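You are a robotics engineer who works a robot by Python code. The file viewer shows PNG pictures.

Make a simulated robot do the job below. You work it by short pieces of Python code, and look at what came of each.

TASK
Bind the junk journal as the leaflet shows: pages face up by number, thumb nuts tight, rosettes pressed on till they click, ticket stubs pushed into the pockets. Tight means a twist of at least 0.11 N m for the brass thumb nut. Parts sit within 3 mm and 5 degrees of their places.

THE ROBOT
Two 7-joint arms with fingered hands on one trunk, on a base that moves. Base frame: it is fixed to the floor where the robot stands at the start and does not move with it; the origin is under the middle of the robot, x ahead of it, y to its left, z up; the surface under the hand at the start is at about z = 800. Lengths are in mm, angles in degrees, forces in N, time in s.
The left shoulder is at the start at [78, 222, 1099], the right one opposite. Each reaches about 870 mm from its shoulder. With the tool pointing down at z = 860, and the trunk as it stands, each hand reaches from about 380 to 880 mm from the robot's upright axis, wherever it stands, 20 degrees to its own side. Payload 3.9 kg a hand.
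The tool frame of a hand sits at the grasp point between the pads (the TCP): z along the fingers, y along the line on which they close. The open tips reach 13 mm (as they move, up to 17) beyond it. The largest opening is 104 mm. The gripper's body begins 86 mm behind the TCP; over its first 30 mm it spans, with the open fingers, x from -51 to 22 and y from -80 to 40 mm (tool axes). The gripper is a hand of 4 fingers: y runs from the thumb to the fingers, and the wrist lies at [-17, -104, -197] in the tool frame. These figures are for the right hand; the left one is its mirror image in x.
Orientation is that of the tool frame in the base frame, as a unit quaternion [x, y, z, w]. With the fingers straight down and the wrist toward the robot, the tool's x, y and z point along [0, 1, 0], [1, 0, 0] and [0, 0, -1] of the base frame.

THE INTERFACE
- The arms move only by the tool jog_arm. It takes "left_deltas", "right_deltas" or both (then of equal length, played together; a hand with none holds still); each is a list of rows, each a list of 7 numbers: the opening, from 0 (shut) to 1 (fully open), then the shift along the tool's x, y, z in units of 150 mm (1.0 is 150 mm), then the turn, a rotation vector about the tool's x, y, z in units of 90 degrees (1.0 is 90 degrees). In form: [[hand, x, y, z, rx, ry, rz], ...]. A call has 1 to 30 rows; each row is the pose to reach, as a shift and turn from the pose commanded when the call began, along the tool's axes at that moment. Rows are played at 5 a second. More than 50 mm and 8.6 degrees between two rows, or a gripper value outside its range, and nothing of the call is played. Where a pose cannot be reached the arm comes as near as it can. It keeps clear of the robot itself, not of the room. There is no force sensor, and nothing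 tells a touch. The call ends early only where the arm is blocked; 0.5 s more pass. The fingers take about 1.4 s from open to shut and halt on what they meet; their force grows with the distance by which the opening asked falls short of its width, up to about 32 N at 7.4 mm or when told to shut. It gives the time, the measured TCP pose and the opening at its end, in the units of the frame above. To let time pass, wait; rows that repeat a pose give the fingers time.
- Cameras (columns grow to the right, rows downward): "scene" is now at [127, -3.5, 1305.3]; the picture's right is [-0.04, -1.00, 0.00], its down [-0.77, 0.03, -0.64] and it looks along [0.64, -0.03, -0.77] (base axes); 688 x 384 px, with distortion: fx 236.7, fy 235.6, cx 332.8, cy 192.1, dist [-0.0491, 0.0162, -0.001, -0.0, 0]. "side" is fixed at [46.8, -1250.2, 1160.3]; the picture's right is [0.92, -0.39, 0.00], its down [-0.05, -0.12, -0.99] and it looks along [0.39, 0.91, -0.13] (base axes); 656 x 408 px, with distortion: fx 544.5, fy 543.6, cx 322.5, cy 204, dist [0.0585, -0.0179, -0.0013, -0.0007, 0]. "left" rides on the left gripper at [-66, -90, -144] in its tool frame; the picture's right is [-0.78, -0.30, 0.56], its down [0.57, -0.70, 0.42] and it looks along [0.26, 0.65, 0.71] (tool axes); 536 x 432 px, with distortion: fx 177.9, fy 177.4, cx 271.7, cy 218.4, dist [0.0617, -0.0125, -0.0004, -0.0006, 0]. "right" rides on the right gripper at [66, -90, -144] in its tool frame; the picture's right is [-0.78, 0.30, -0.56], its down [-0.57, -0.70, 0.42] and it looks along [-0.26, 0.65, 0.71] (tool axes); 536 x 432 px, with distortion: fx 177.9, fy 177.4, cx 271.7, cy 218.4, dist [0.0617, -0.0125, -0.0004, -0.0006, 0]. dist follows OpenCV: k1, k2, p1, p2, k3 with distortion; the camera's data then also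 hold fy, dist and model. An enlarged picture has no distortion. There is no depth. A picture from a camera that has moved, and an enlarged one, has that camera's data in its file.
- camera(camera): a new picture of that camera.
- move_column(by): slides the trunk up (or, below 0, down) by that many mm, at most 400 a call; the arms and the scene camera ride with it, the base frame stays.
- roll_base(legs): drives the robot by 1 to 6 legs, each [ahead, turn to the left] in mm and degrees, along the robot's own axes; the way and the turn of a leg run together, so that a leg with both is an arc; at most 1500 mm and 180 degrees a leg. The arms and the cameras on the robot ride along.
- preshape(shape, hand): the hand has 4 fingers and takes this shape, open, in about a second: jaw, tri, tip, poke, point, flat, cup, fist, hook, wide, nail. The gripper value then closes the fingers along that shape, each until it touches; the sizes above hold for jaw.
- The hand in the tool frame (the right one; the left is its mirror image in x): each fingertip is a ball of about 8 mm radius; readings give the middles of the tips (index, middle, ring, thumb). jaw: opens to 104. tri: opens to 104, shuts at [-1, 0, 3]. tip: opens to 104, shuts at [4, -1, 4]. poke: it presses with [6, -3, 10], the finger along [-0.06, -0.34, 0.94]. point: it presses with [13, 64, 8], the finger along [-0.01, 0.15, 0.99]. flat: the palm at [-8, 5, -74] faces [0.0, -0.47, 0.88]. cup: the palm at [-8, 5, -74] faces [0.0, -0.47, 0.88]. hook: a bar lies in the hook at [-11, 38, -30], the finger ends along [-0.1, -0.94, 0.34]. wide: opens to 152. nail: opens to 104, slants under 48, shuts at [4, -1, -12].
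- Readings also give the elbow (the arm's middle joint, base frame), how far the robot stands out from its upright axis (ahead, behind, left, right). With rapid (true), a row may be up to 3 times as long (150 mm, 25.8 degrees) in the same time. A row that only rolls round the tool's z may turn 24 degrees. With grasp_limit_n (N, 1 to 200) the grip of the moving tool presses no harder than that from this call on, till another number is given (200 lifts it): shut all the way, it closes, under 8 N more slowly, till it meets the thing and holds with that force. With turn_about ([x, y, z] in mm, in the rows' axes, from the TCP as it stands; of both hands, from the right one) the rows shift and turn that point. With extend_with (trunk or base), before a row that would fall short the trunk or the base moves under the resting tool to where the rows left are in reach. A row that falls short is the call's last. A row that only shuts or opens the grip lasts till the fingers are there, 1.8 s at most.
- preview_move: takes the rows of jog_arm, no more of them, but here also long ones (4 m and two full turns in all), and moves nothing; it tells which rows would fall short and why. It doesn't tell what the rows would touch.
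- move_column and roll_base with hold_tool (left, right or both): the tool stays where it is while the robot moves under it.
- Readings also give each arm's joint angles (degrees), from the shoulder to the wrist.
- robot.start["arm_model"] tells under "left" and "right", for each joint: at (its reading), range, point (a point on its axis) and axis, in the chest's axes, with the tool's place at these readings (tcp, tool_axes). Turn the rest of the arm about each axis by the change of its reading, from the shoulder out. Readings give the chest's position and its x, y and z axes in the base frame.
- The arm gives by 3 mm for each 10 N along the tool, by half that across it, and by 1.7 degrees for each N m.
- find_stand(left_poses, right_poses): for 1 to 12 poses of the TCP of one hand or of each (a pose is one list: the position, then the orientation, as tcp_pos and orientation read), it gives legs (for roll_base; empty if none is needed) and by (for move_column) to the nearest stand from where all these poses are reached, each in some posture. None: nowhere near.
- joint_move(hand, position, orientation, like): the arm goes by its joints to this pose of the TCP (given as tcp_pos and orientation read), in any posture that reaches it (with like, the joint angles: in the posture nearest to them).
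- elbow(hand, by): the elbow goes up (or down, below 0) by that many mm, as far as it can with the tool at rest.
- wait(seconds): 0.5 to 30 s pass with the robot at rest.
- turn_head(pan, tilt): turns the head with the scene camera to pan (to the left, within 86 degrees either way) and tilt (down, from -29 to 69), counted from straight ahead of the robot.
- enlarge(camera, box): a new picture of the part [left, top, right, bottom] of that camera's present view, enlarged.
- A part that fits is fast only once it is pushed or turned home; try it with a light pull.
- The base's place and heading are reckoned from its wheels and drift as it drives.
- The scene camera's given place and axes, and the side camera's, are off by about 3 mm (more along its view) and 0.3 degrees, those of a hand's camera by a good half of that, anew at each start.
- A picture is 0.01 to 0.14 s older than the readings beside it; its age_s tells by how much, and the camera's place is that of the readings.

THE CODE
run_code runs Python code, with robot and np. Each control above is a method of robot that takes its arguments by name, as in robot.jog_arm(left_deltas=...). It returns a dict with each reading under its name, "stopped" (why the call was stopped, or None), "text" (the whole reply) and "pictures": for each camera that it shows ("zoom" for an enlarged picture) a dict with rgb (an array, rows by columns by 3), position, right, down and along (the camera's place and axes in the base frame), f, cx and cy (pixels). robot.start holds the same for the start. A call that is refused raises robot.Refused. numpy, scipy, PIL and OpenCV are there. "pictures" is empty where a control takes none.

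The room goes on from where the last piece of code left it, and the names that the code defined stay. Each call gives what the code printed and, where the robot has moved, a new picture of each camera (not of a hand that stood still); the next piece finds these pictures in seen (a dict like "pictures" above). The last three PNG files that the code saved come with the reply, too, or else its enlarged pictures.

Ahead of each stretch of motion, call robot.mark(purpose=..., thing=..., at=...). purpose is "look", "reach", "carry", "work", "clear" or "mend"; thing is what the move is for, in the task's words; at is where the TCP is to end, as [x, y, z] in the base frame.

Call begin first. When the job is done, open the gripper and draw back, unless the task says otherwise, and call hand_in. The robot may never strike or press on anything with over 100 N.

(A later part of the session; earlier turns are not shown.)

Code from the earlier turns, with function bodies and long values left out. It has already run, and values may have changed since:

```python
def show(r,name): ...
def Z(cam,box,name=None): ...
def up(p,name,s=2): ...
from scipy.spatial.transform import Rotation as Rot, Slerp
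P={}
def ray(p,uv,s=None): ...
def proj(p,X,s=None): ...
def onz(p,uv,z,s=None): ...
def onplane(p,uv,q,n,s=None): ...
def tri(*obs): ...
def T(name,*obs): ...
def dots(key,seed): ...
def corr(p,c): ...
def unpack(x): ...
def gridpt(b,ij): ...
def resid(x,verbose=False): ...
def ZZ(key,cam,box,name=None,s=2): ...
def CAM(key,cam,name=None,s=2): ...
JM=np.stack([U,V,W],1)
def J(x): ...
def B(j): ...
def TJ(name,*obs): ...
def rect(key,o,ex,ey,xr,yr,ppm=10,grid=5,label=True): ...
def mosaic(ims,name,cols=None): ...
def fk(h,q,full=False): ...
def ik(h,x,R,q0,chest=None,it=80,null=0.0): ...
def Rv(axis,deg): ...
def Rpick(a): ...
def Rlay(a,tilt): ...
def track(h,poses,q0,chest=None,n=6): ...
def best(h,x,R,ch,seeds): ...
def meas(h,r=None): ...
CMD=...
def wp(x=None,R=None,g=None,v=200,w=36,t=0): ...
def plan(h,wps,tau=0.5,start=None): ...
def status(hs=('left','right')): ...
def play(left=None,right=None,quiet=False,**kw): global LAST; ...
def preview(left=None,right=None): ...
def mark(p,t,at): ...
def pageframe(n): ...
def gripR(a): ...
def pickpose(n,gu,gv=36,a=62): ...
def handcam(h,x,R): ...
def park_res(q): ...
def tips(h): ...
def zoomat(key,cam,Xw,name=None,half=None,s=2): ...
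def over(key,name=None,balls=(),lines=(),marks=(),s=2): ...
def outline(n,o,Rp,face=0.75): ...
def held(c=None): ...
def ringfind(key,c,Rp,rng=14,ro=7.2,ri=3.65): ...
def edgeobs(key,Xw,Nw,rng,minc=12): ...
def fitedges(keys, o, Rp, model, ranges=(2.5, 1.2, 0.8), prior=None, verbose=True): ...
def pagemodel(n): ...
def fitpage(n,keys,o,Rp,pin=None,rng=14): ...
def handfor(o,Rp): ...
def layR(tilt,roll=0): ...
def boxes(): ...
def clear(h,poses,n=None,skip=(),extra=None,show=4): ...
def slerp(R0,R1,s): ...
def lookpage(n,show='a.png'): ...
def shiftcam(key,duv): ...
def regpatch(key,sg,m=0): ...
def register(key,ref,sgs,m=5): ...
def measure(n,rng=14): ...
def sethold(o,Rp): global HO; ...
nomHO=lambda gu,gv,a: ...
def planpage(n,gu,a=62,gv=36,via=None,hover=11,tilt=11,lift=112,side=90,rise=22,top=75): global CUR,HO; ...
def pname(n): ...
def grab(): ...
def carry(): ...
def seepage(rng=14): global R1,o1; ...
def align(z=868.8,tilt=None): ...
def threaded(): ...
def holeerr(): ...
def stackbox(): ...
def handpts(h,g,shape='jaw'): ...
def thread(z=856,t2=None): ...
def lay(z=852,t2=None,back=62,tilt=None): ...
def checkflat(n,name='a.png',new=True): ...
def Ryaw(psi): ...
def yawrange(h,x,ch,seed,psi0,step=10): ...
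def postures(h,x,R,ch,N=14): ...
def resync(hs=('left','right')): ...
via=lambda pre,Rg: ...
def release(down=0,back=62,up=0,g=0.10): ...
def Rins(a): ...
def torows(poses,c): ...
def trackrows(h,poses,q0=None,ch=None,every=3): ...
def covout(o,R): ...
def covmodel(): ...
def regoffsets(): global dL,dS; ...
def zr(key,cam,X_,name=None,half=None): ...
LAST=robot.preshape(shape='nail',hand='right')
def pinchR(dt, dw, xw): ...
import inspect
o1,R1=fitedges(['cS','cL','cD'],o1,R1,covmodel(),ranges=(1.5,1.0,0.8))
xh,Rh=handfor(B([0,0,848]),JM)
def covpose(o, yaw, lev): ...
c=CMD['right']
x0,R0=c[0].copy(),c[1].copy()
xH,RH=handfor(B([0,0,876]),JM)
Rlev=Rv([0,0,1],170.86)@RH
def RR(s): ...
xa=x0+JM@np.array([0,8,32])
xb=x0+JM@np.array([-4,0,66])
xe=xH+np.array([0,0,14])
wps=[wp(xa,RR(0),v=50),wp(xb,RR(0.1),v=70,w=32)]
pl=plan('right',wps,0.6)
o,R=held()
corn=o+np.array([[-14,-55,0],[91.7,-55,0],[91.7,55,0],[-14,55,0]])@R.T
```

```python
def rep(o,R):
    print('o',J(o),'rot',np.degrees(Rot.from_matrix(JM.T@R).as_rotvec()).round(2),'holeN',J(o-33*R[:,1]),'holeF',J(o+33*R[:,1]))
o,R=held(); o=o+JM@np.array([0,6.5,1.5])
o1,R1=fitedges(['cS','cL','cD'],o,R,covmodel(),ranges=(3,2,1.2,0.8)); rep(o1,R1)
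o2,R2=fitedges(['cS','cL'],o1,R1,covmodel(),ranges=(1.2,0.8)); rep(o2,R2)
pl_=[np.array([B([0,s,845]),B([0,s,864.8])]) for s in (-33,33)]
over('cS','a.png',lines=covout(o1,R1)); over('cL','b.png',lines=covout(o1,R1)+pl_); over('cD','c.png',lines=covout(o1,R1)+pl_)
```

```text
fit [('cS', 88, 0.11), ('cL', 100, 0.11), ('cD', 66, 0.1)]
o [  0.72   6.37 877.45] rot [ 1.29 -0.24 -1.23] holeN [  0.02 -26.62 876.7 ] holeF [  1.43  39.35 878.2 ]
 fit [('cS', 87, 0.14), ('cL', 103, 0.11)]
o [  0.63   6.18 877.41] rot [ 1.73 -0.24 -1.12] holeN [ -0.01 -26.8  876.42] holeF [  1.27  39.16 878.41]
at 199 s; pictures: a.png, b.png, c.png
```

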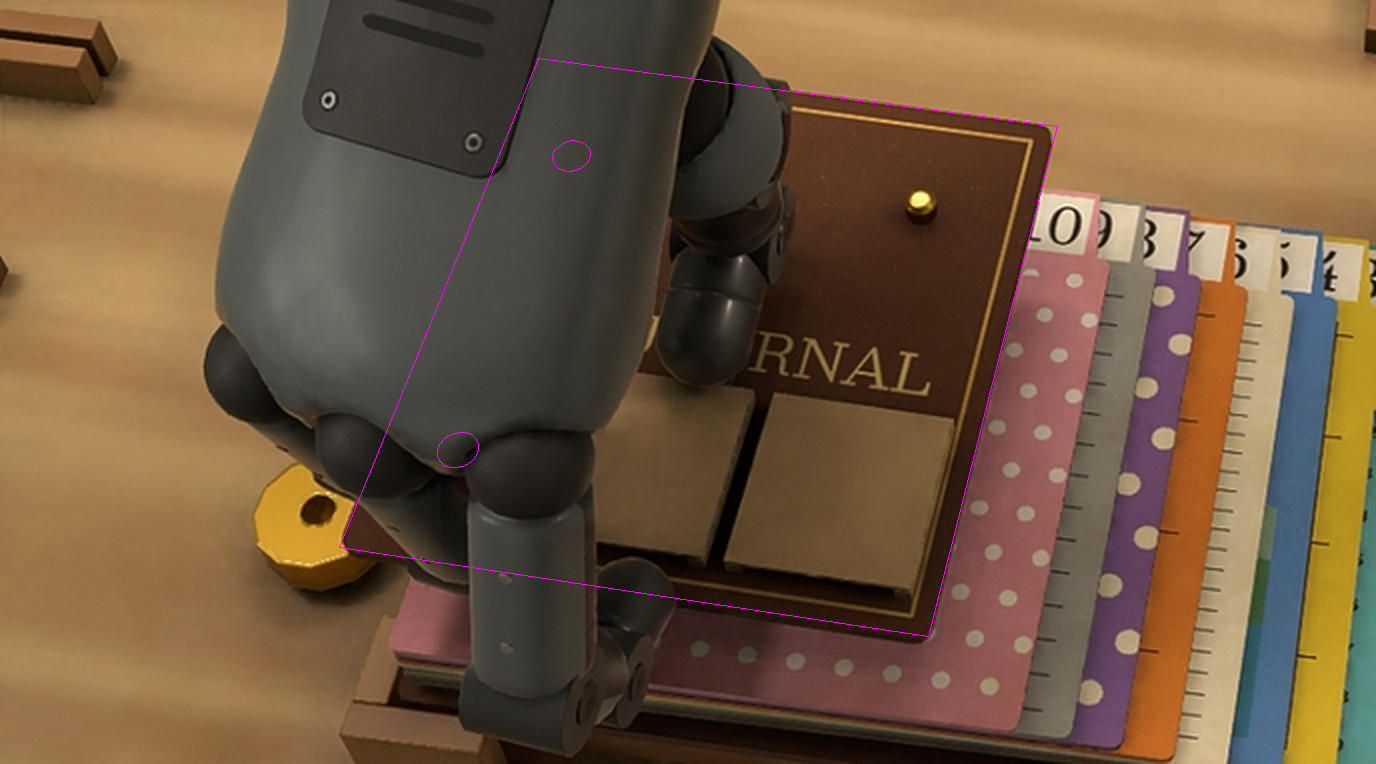

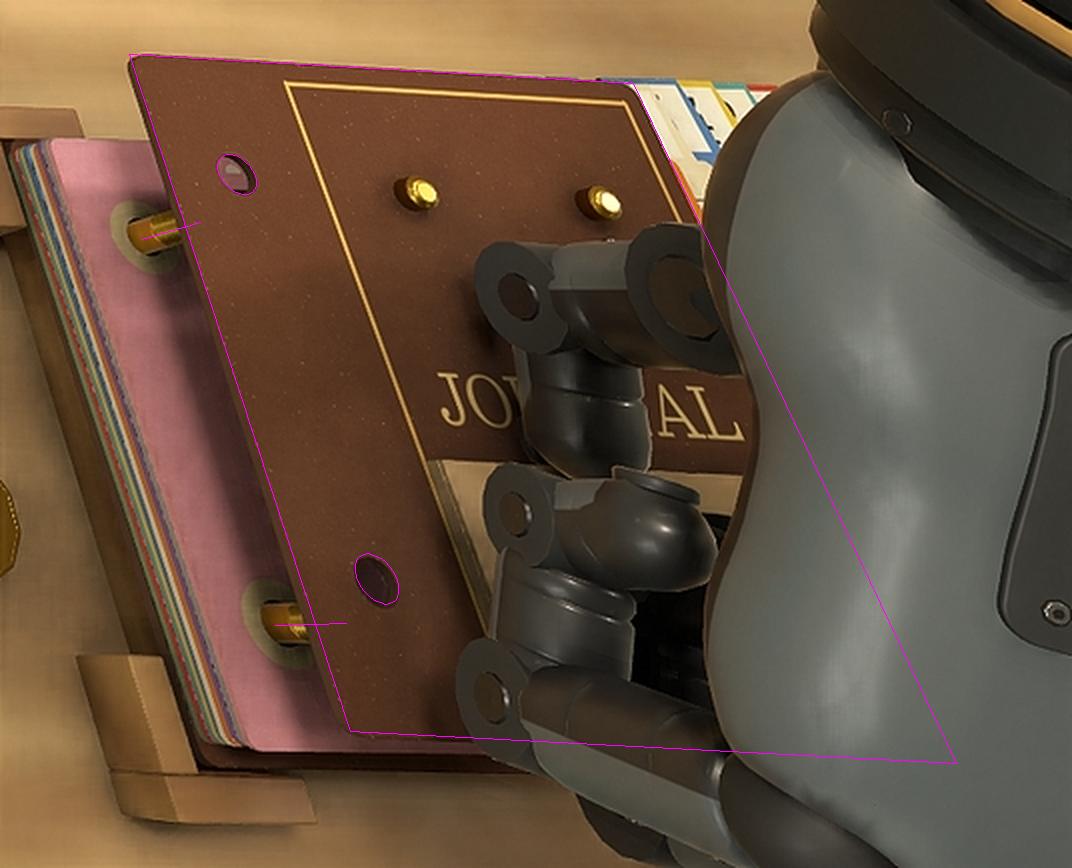

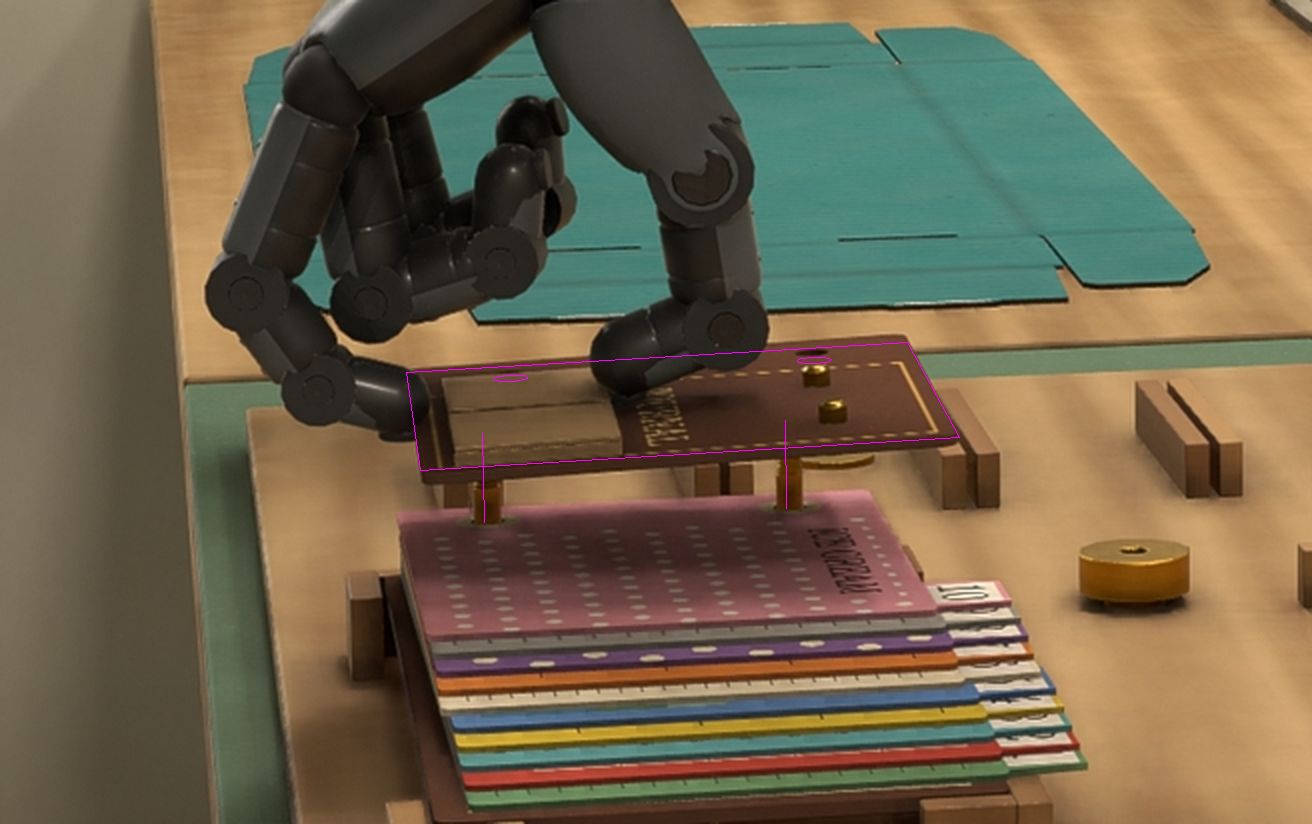

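```python
def crop(key,box,s,**kw):
    im=over(key,None,s=s,**kw); b=(np.array(box)*s/2).astype(int); return im[b[1]:b[3],b[0]:b[2]]
oo=o1+np.array([0,0,1.5])+JM@np.array([-1.6,0,0]); RRo=Rv(JM[:,1],1.0)@R1
o3,R3=fitedges(['cS','cL','cD'],oo,RRo,covmodel(),ranges=(1.2,0.8,0.6)); rep(o3,R3)
mosaic([crop('cD',(380,310,980,530),5),crop('cD',(380,310,980,530),5,lines=covout(o3,R3)+pl_)],'a.png',1)
over('cS','b.png',lines=covout(o3,R3)); over('cL','c.png',lines=covout(o3,R3)+pl_)
```

```text
fit [('cS', 60, 0.1), ('cL', 93, 0.08), ('cD', 72, 0.04)]
o [ -0.52   6.04 879.07] rot [ 1.37  0.66 -1.2 ] holeN [ -1.22 -26.94 878.28] holeF [  0.17  39.02 879.85]
at 199 s; pictures: a.png, b.png, c.png
```

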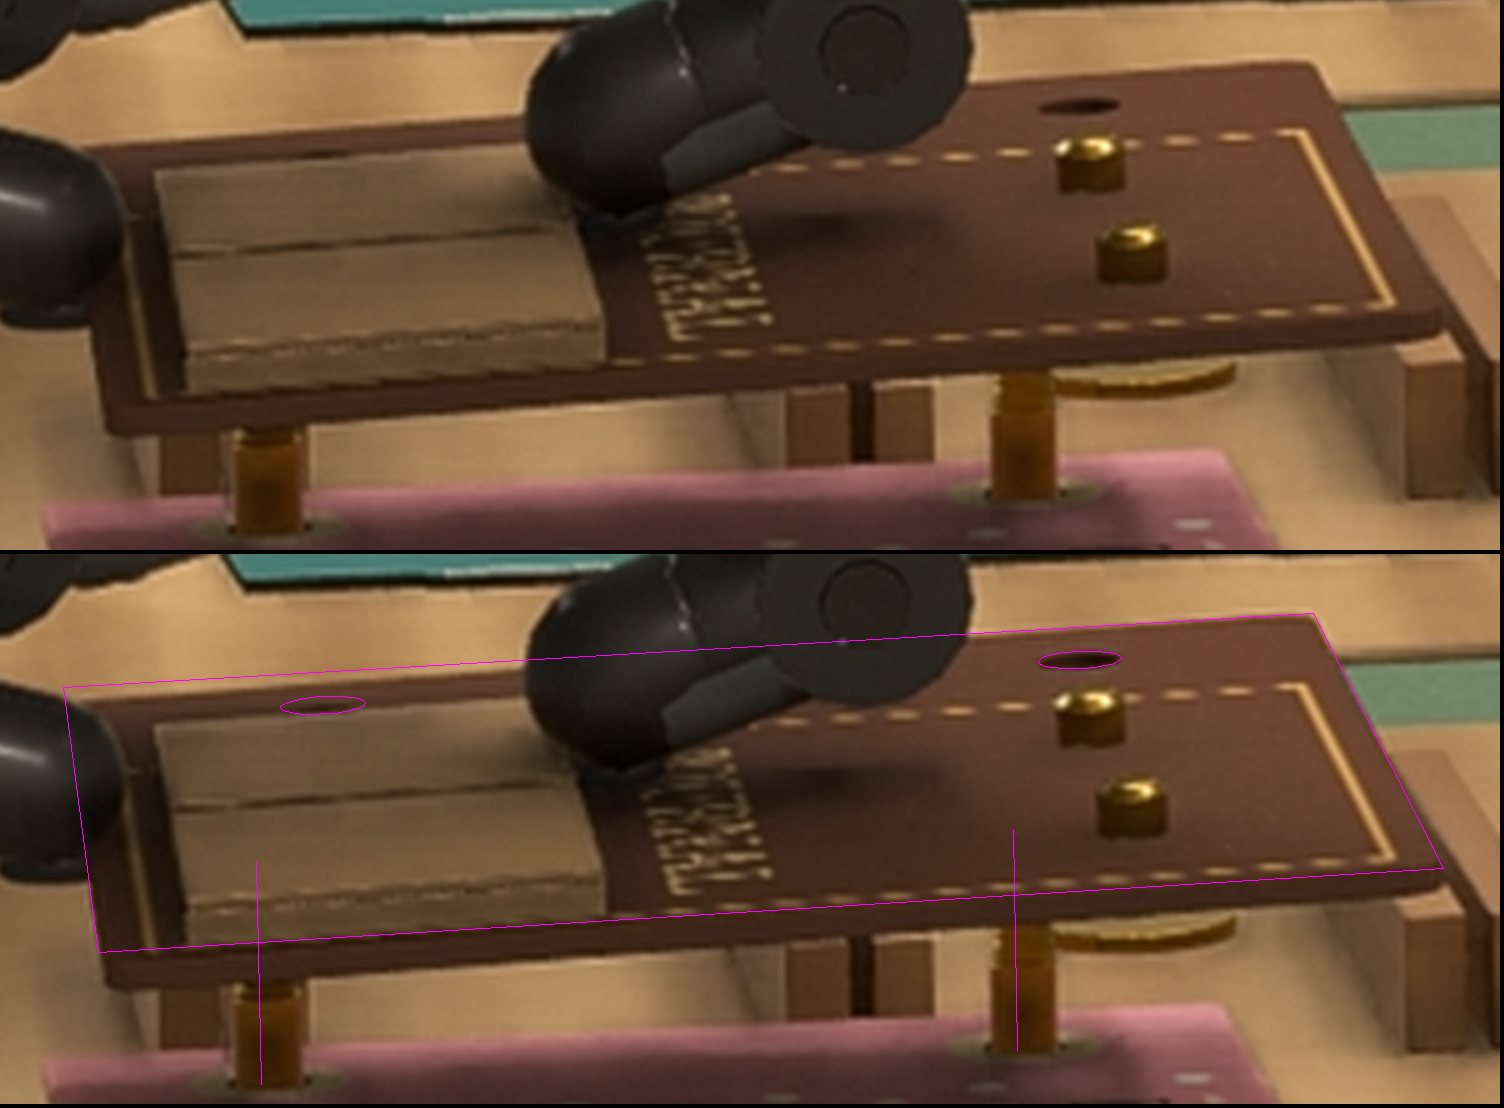

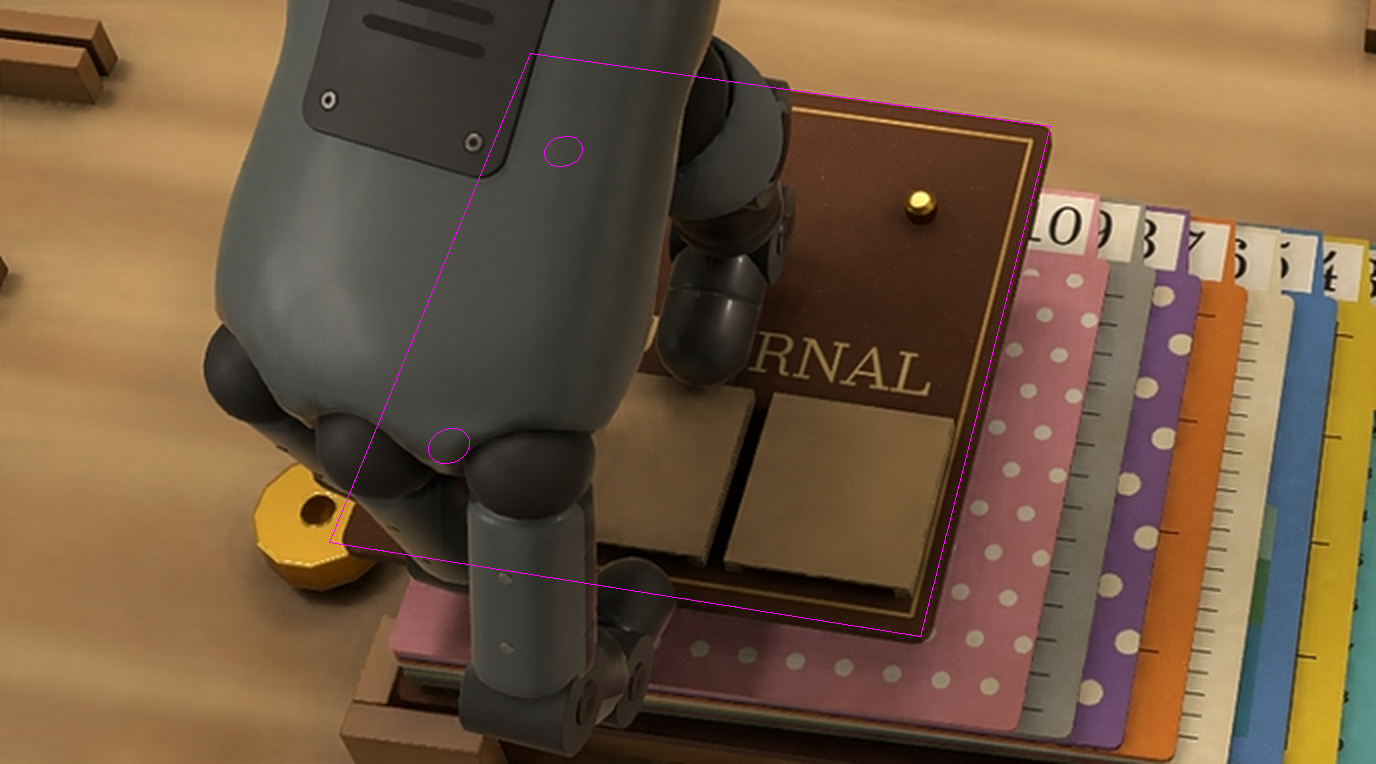

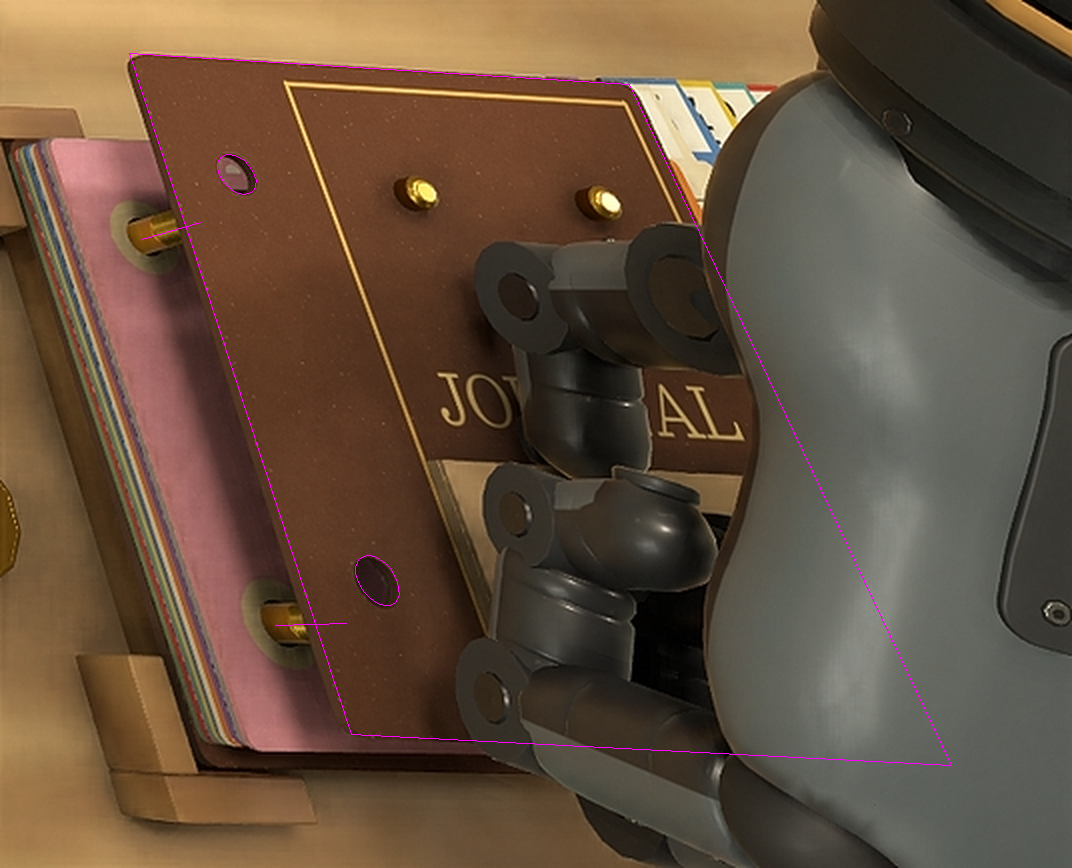

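```python
om=(o1+o3)/2; Rm=slerp(R1,R3,0.5); sethold(om,Rm)
xa,Ra=handfor(B([0,0,873]),JM); xb,Rb=handfor(B([0,0,869.6]),JM)
play(right=plan('right',[wp(xa,Ra,v=15),wp(xb,Rb,v=10)],0.4))
def covlook():
    global o,R
    o,R=held()
    corn=o+np.array([[-14,-55,0],[91.7,-55,0],[91.7,55,0],[-14,55,0]])@R.T
    regoffsets()
    zr('cS','scene',corn); zr('cL','left',corn); zoomat('cD','side',corn)
covlook(); print(LAST['right_fingertips'])
o1,R1=fitedges(['cS','cL'],o,R,covmodel(),ranges=(2,1.2,0.8)); rep(o1,R1)
o3,R3=fitedges(['cD','cL'],o,R,covmodel(),ranges=(2,1.2,0.8)); rep(o3,R3)
over('cS','a.png',lines=covout(o,R)); over('cL','b.png',lines=covout(o,R)+pl_); over('cD','c.png',lines=covout(o,R)+pl_)
```

```text
right J [ 36.28 -34.48 863.9 ] err [-0.72  2.17 -0.09] rot [ 0.38  0.13 -0.18] gap 31.6 q [ 114.   28. -119.   90.  -19.   62.   66.]
t 200.1 chest [-1.2, 0.2, 1097.8] stopped None
 reg S0 [[-0.49, -0.42, 0.64]]
 reg L0 [[1.04, -1.35, 0.73], [0.86, -1.3, 0.5]]
[[9.0, 23.3, -11.8], [-11.4, -4.4, -51.8], [-30.5, -5.9, -59.0], [0.7, -25.6, -12.6]]
 fit [('cS', 89, 0.11), ('cL', 112, 0.12)]
o [ -0.38  -0.4  868.49] rot [ 0.24 -0.42  0.49] holeN [ -0.1  -33.4  868.35] holeF [ -0.67  32.6  868.63]
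 fit [('cD', 103, 0.06), ('cL', 109, 0.08)]
o [ -1.18  -0.43 869.61] rot [ 0.31 -0.08  0.56] holeN [ -0.86 -33.43 869.43] holeF [ -1.51  32.57 869.79]
at 200 s; pictures: scene, right, side, a.png, b.png, c.png
```

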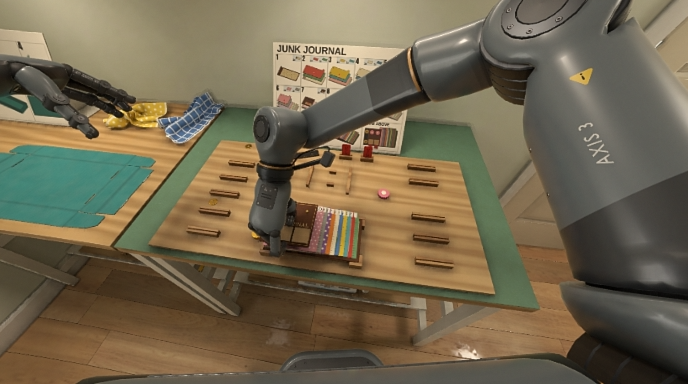

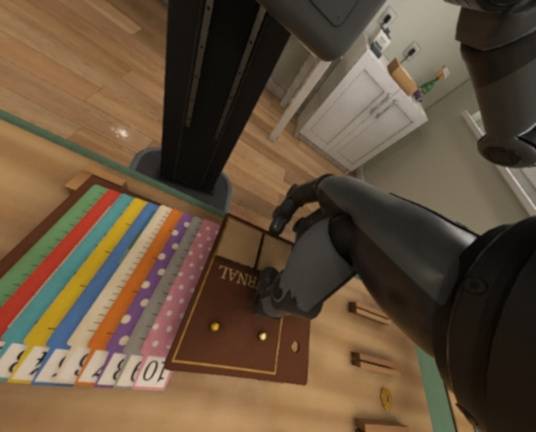

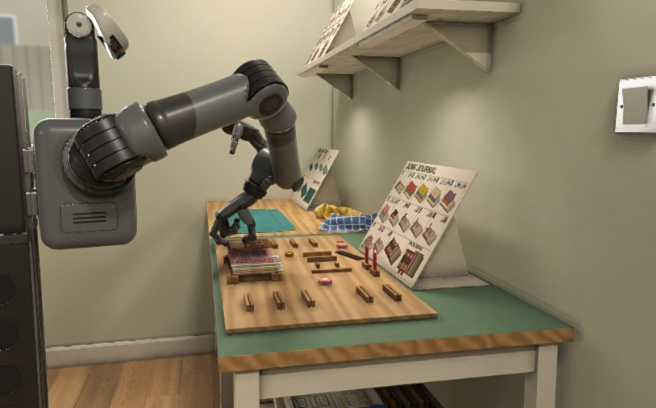

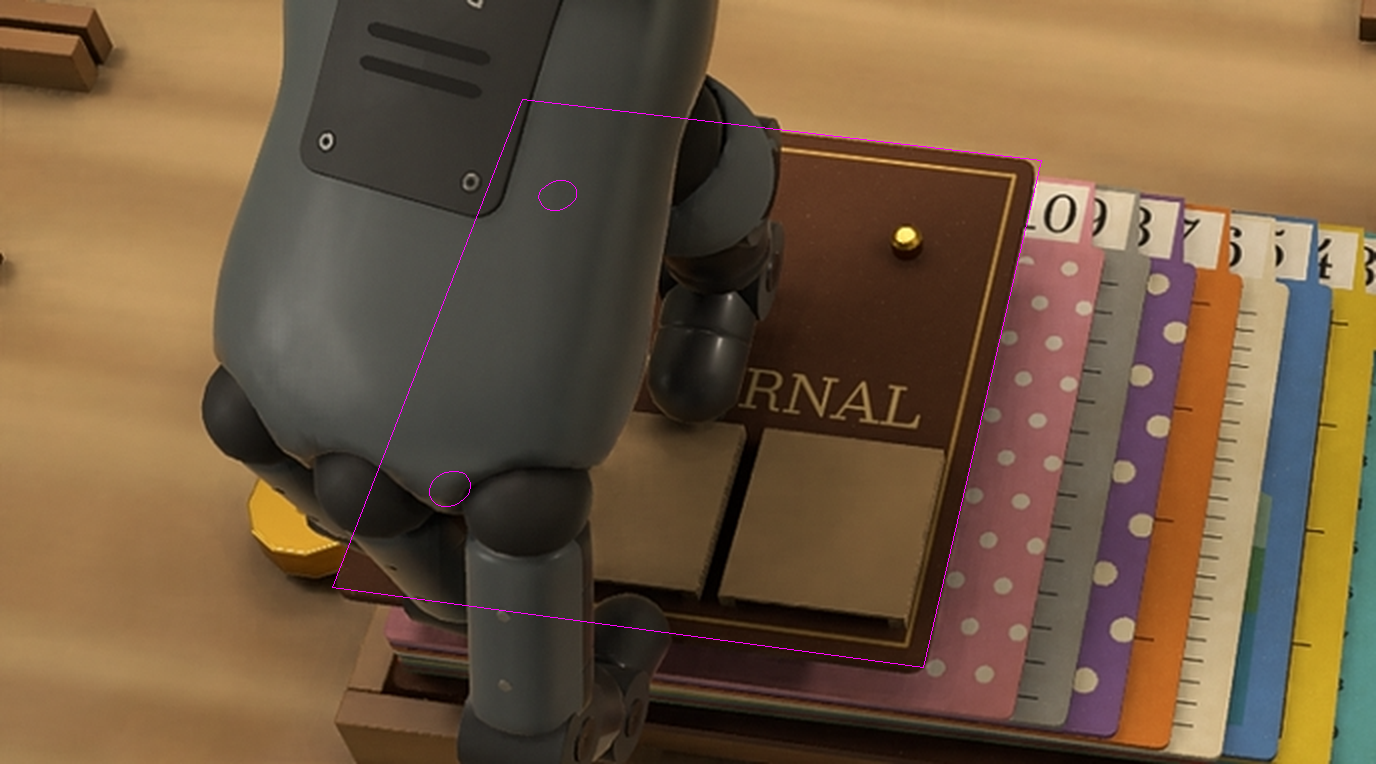

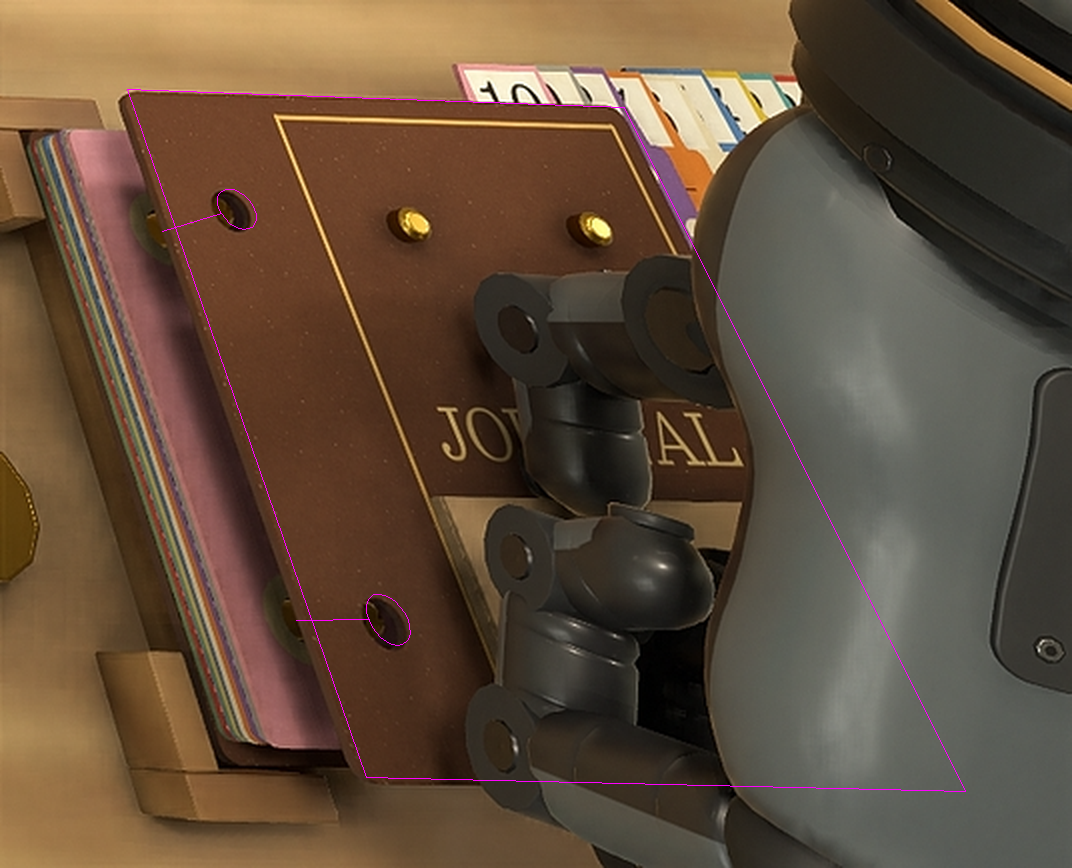

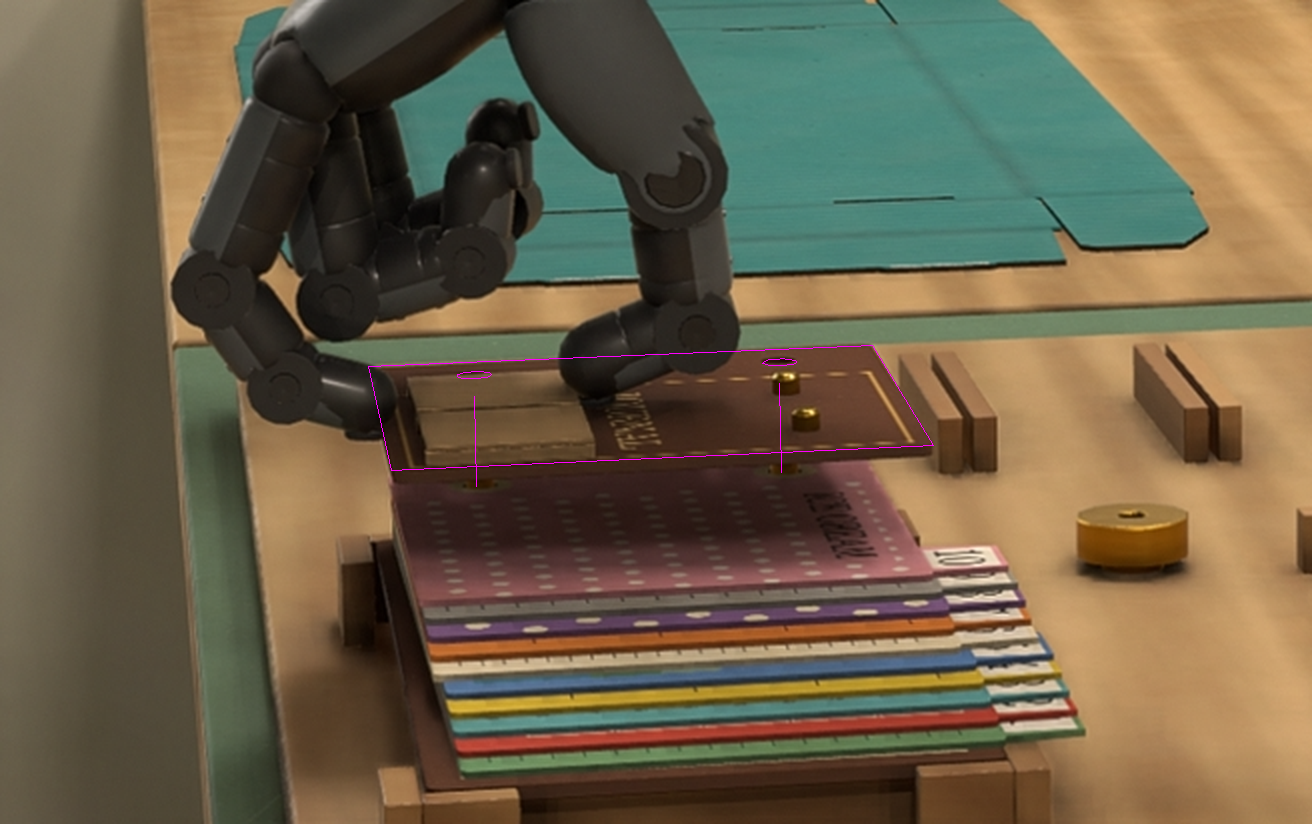

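```python
om=(o1*0.6+o3*0.4)+JM@np.array([0,-0.15,0]); Rm=slerp(R1,R3,0.5); sethold(om,Rm)
xa,Ra=handfor(B([0,0,868.6]),JM); xb,Rb=handfor(B([0,0,861]),JM)
play(right=plan('right',[wp(xa,Ra,t=0.45),wp(xb,Rb,v=10)],0.3))
covlook(); print(LAST['right_fingertips'])
o1,R1=fitedges(['cS','cL'],o,R,covmodel(),ranges=(2,1.2,0.8)); rep(o1,R1)
o3,R3=fitedges(['cD','cL'],o,R,covmodel(),ranges=(2,1.2,0.8)); rep(o3,R3)
over('cL','b.png',lines=covout(o,R)+pl_); over('cD','c.png',lines=covout(o,R)+pl_)
```

```text
right J [ 36.92 -34.66 854.5 ] err [-0.42  1.79 -1.56] rot [ 0.09  0.13 -0.13] gap 31.6 q [ 114.   27. -120.   90.  -18.   61.   64.]
t 201.9 chest [-1.2, 0.3, 1097.6] stopped None
 reg S0 [[-2.91, -0.44, 0.58]]
 reg L0 [[1.06, -1.41, 0.72], [0.92, -1.31, 0.5]]
[[9.0, 23.3, -11.8], [-11.4, -4.4, -51.8], [-30.5, -5.9, -59.0], [0.7, -25.6, -12.6]]
 fit [('cS', 85, 0.09), ('cL', 90, 0.13)]
o [ -0.35  -0.13 861.6 ] rot [-0.7   0.73  0.16] holeN [ -0.25 -33.13 862.  ] holeF [ -0.45  32.87 861.2 ]
 fit [('cD', 80, 0.1), ('cL', 98, 0.15)]
o [ -0.08   0.05 861.04] rot [-0.25 -0.01  0.42] holeN [  0.16 -32.95 861.18] holeF [ -0.32  33.05 860.89]
at 202 s; pictures: scene, right, side, b.png, c.png
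```

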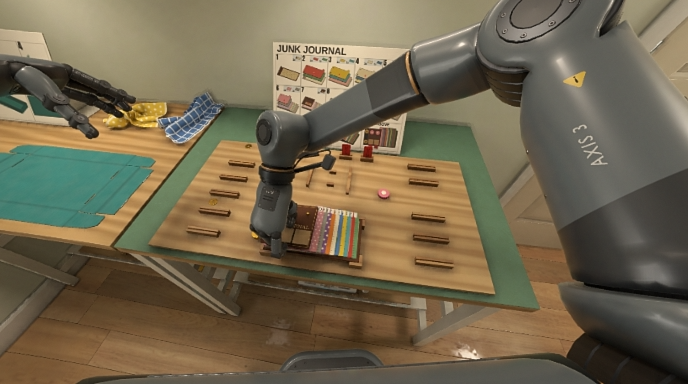

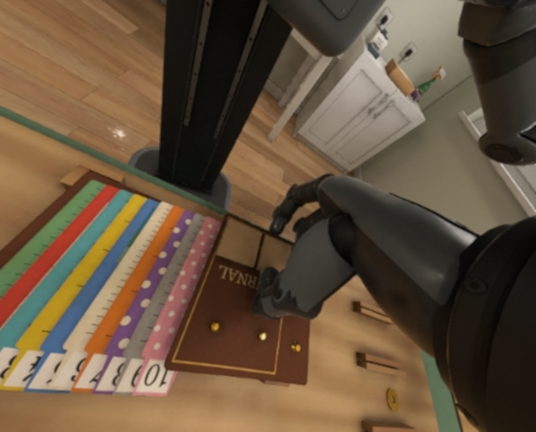

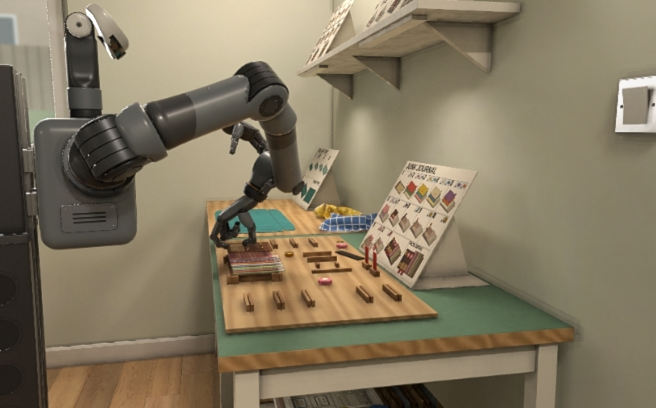

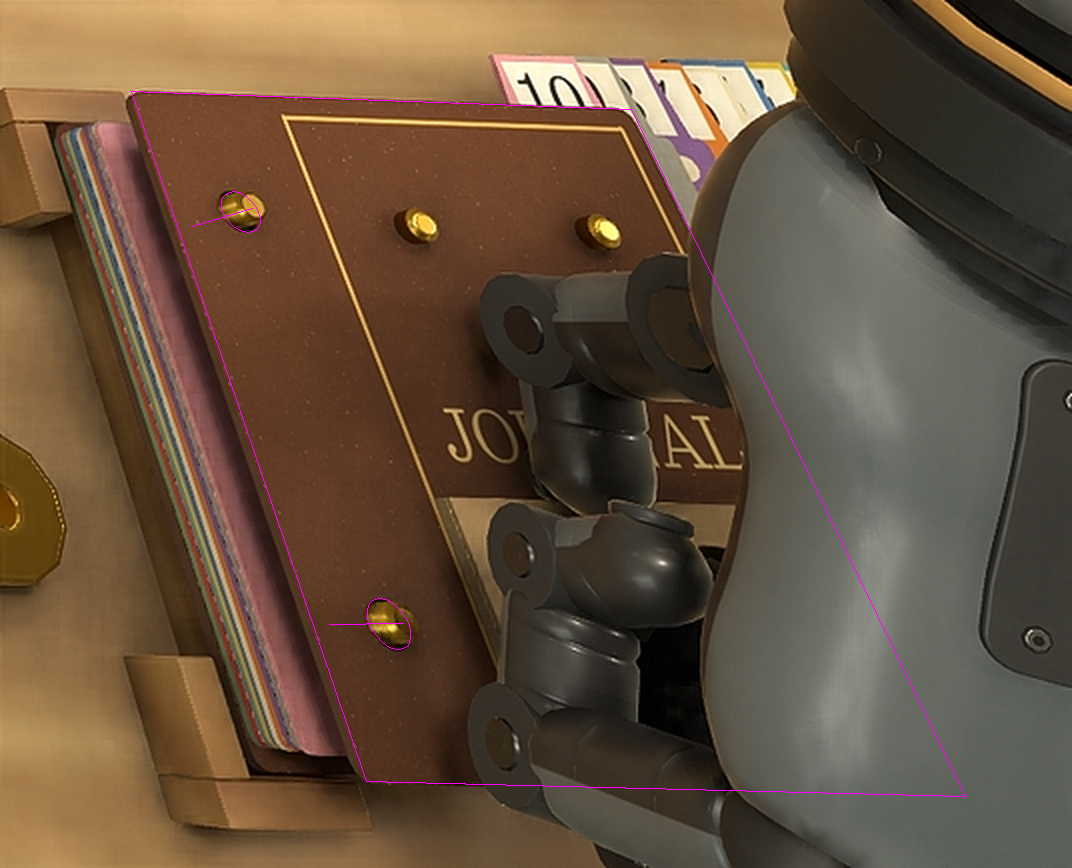

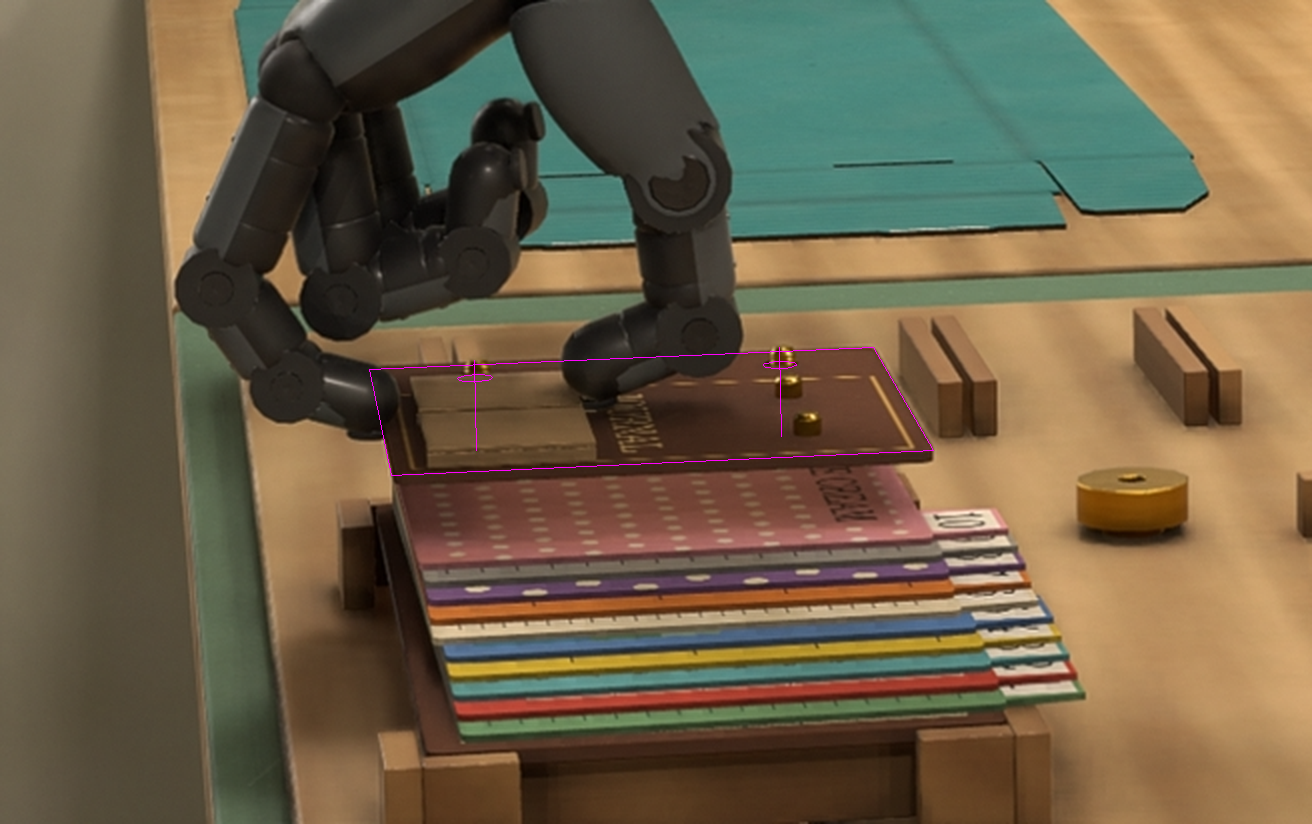

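```python
sethold(o3,R3)
xb,Rb=handfor(B([0,0,848.5]),JM)
mark('carry','front cover',xb)
play(right=plan('right',[wp(xb,Rb,v=14)],0.3))
covlook(); print(LAST['right_fingertips'])
o3,R3=fitedges(['cD','cL'],o,R,covmodel(),ranges=(2,1.2,0.8)); rep(o3,R3)
over('cL','b.png',lines=covout(o,R)+pl_); over('cD','c.png',lines=covout(o,R)+pl_)
```

```text
right J [ 36.04 -35.34 842.6 ] err [-1.12  1.41 -0.75] rot [-0.15 -0.02 -0.23] gap 17.1 q [ 113.   26. -120.   90.  -18.   59.   64.]
t 203.8 chest [-1.3, 0.2, 1097.6] stopped None
 reg S0 [[-0.44, -0.51, 0.72]]
 reg L0 [[0.98, -1.37, 0.75], [0.87, -1.37, 0.53]]
[[8.0, 9.7, -15.3], [-11.7, -2.0, -57.8], [-30.2, -5.0, -64.2], [0.4, -12.8, -16.2]]
 fit [('cD', 90, 0.05), ('cL', 93, 0.09)]
o [ -0.52   0.92 848.22] rot [-0.19  0.09 -0.48] holeN [ -0.79 -32.08 848.34] holeF [ -0.24  33.91 848.11]
at 204 s; pictures: scene, right, side, b.png, c.png
```

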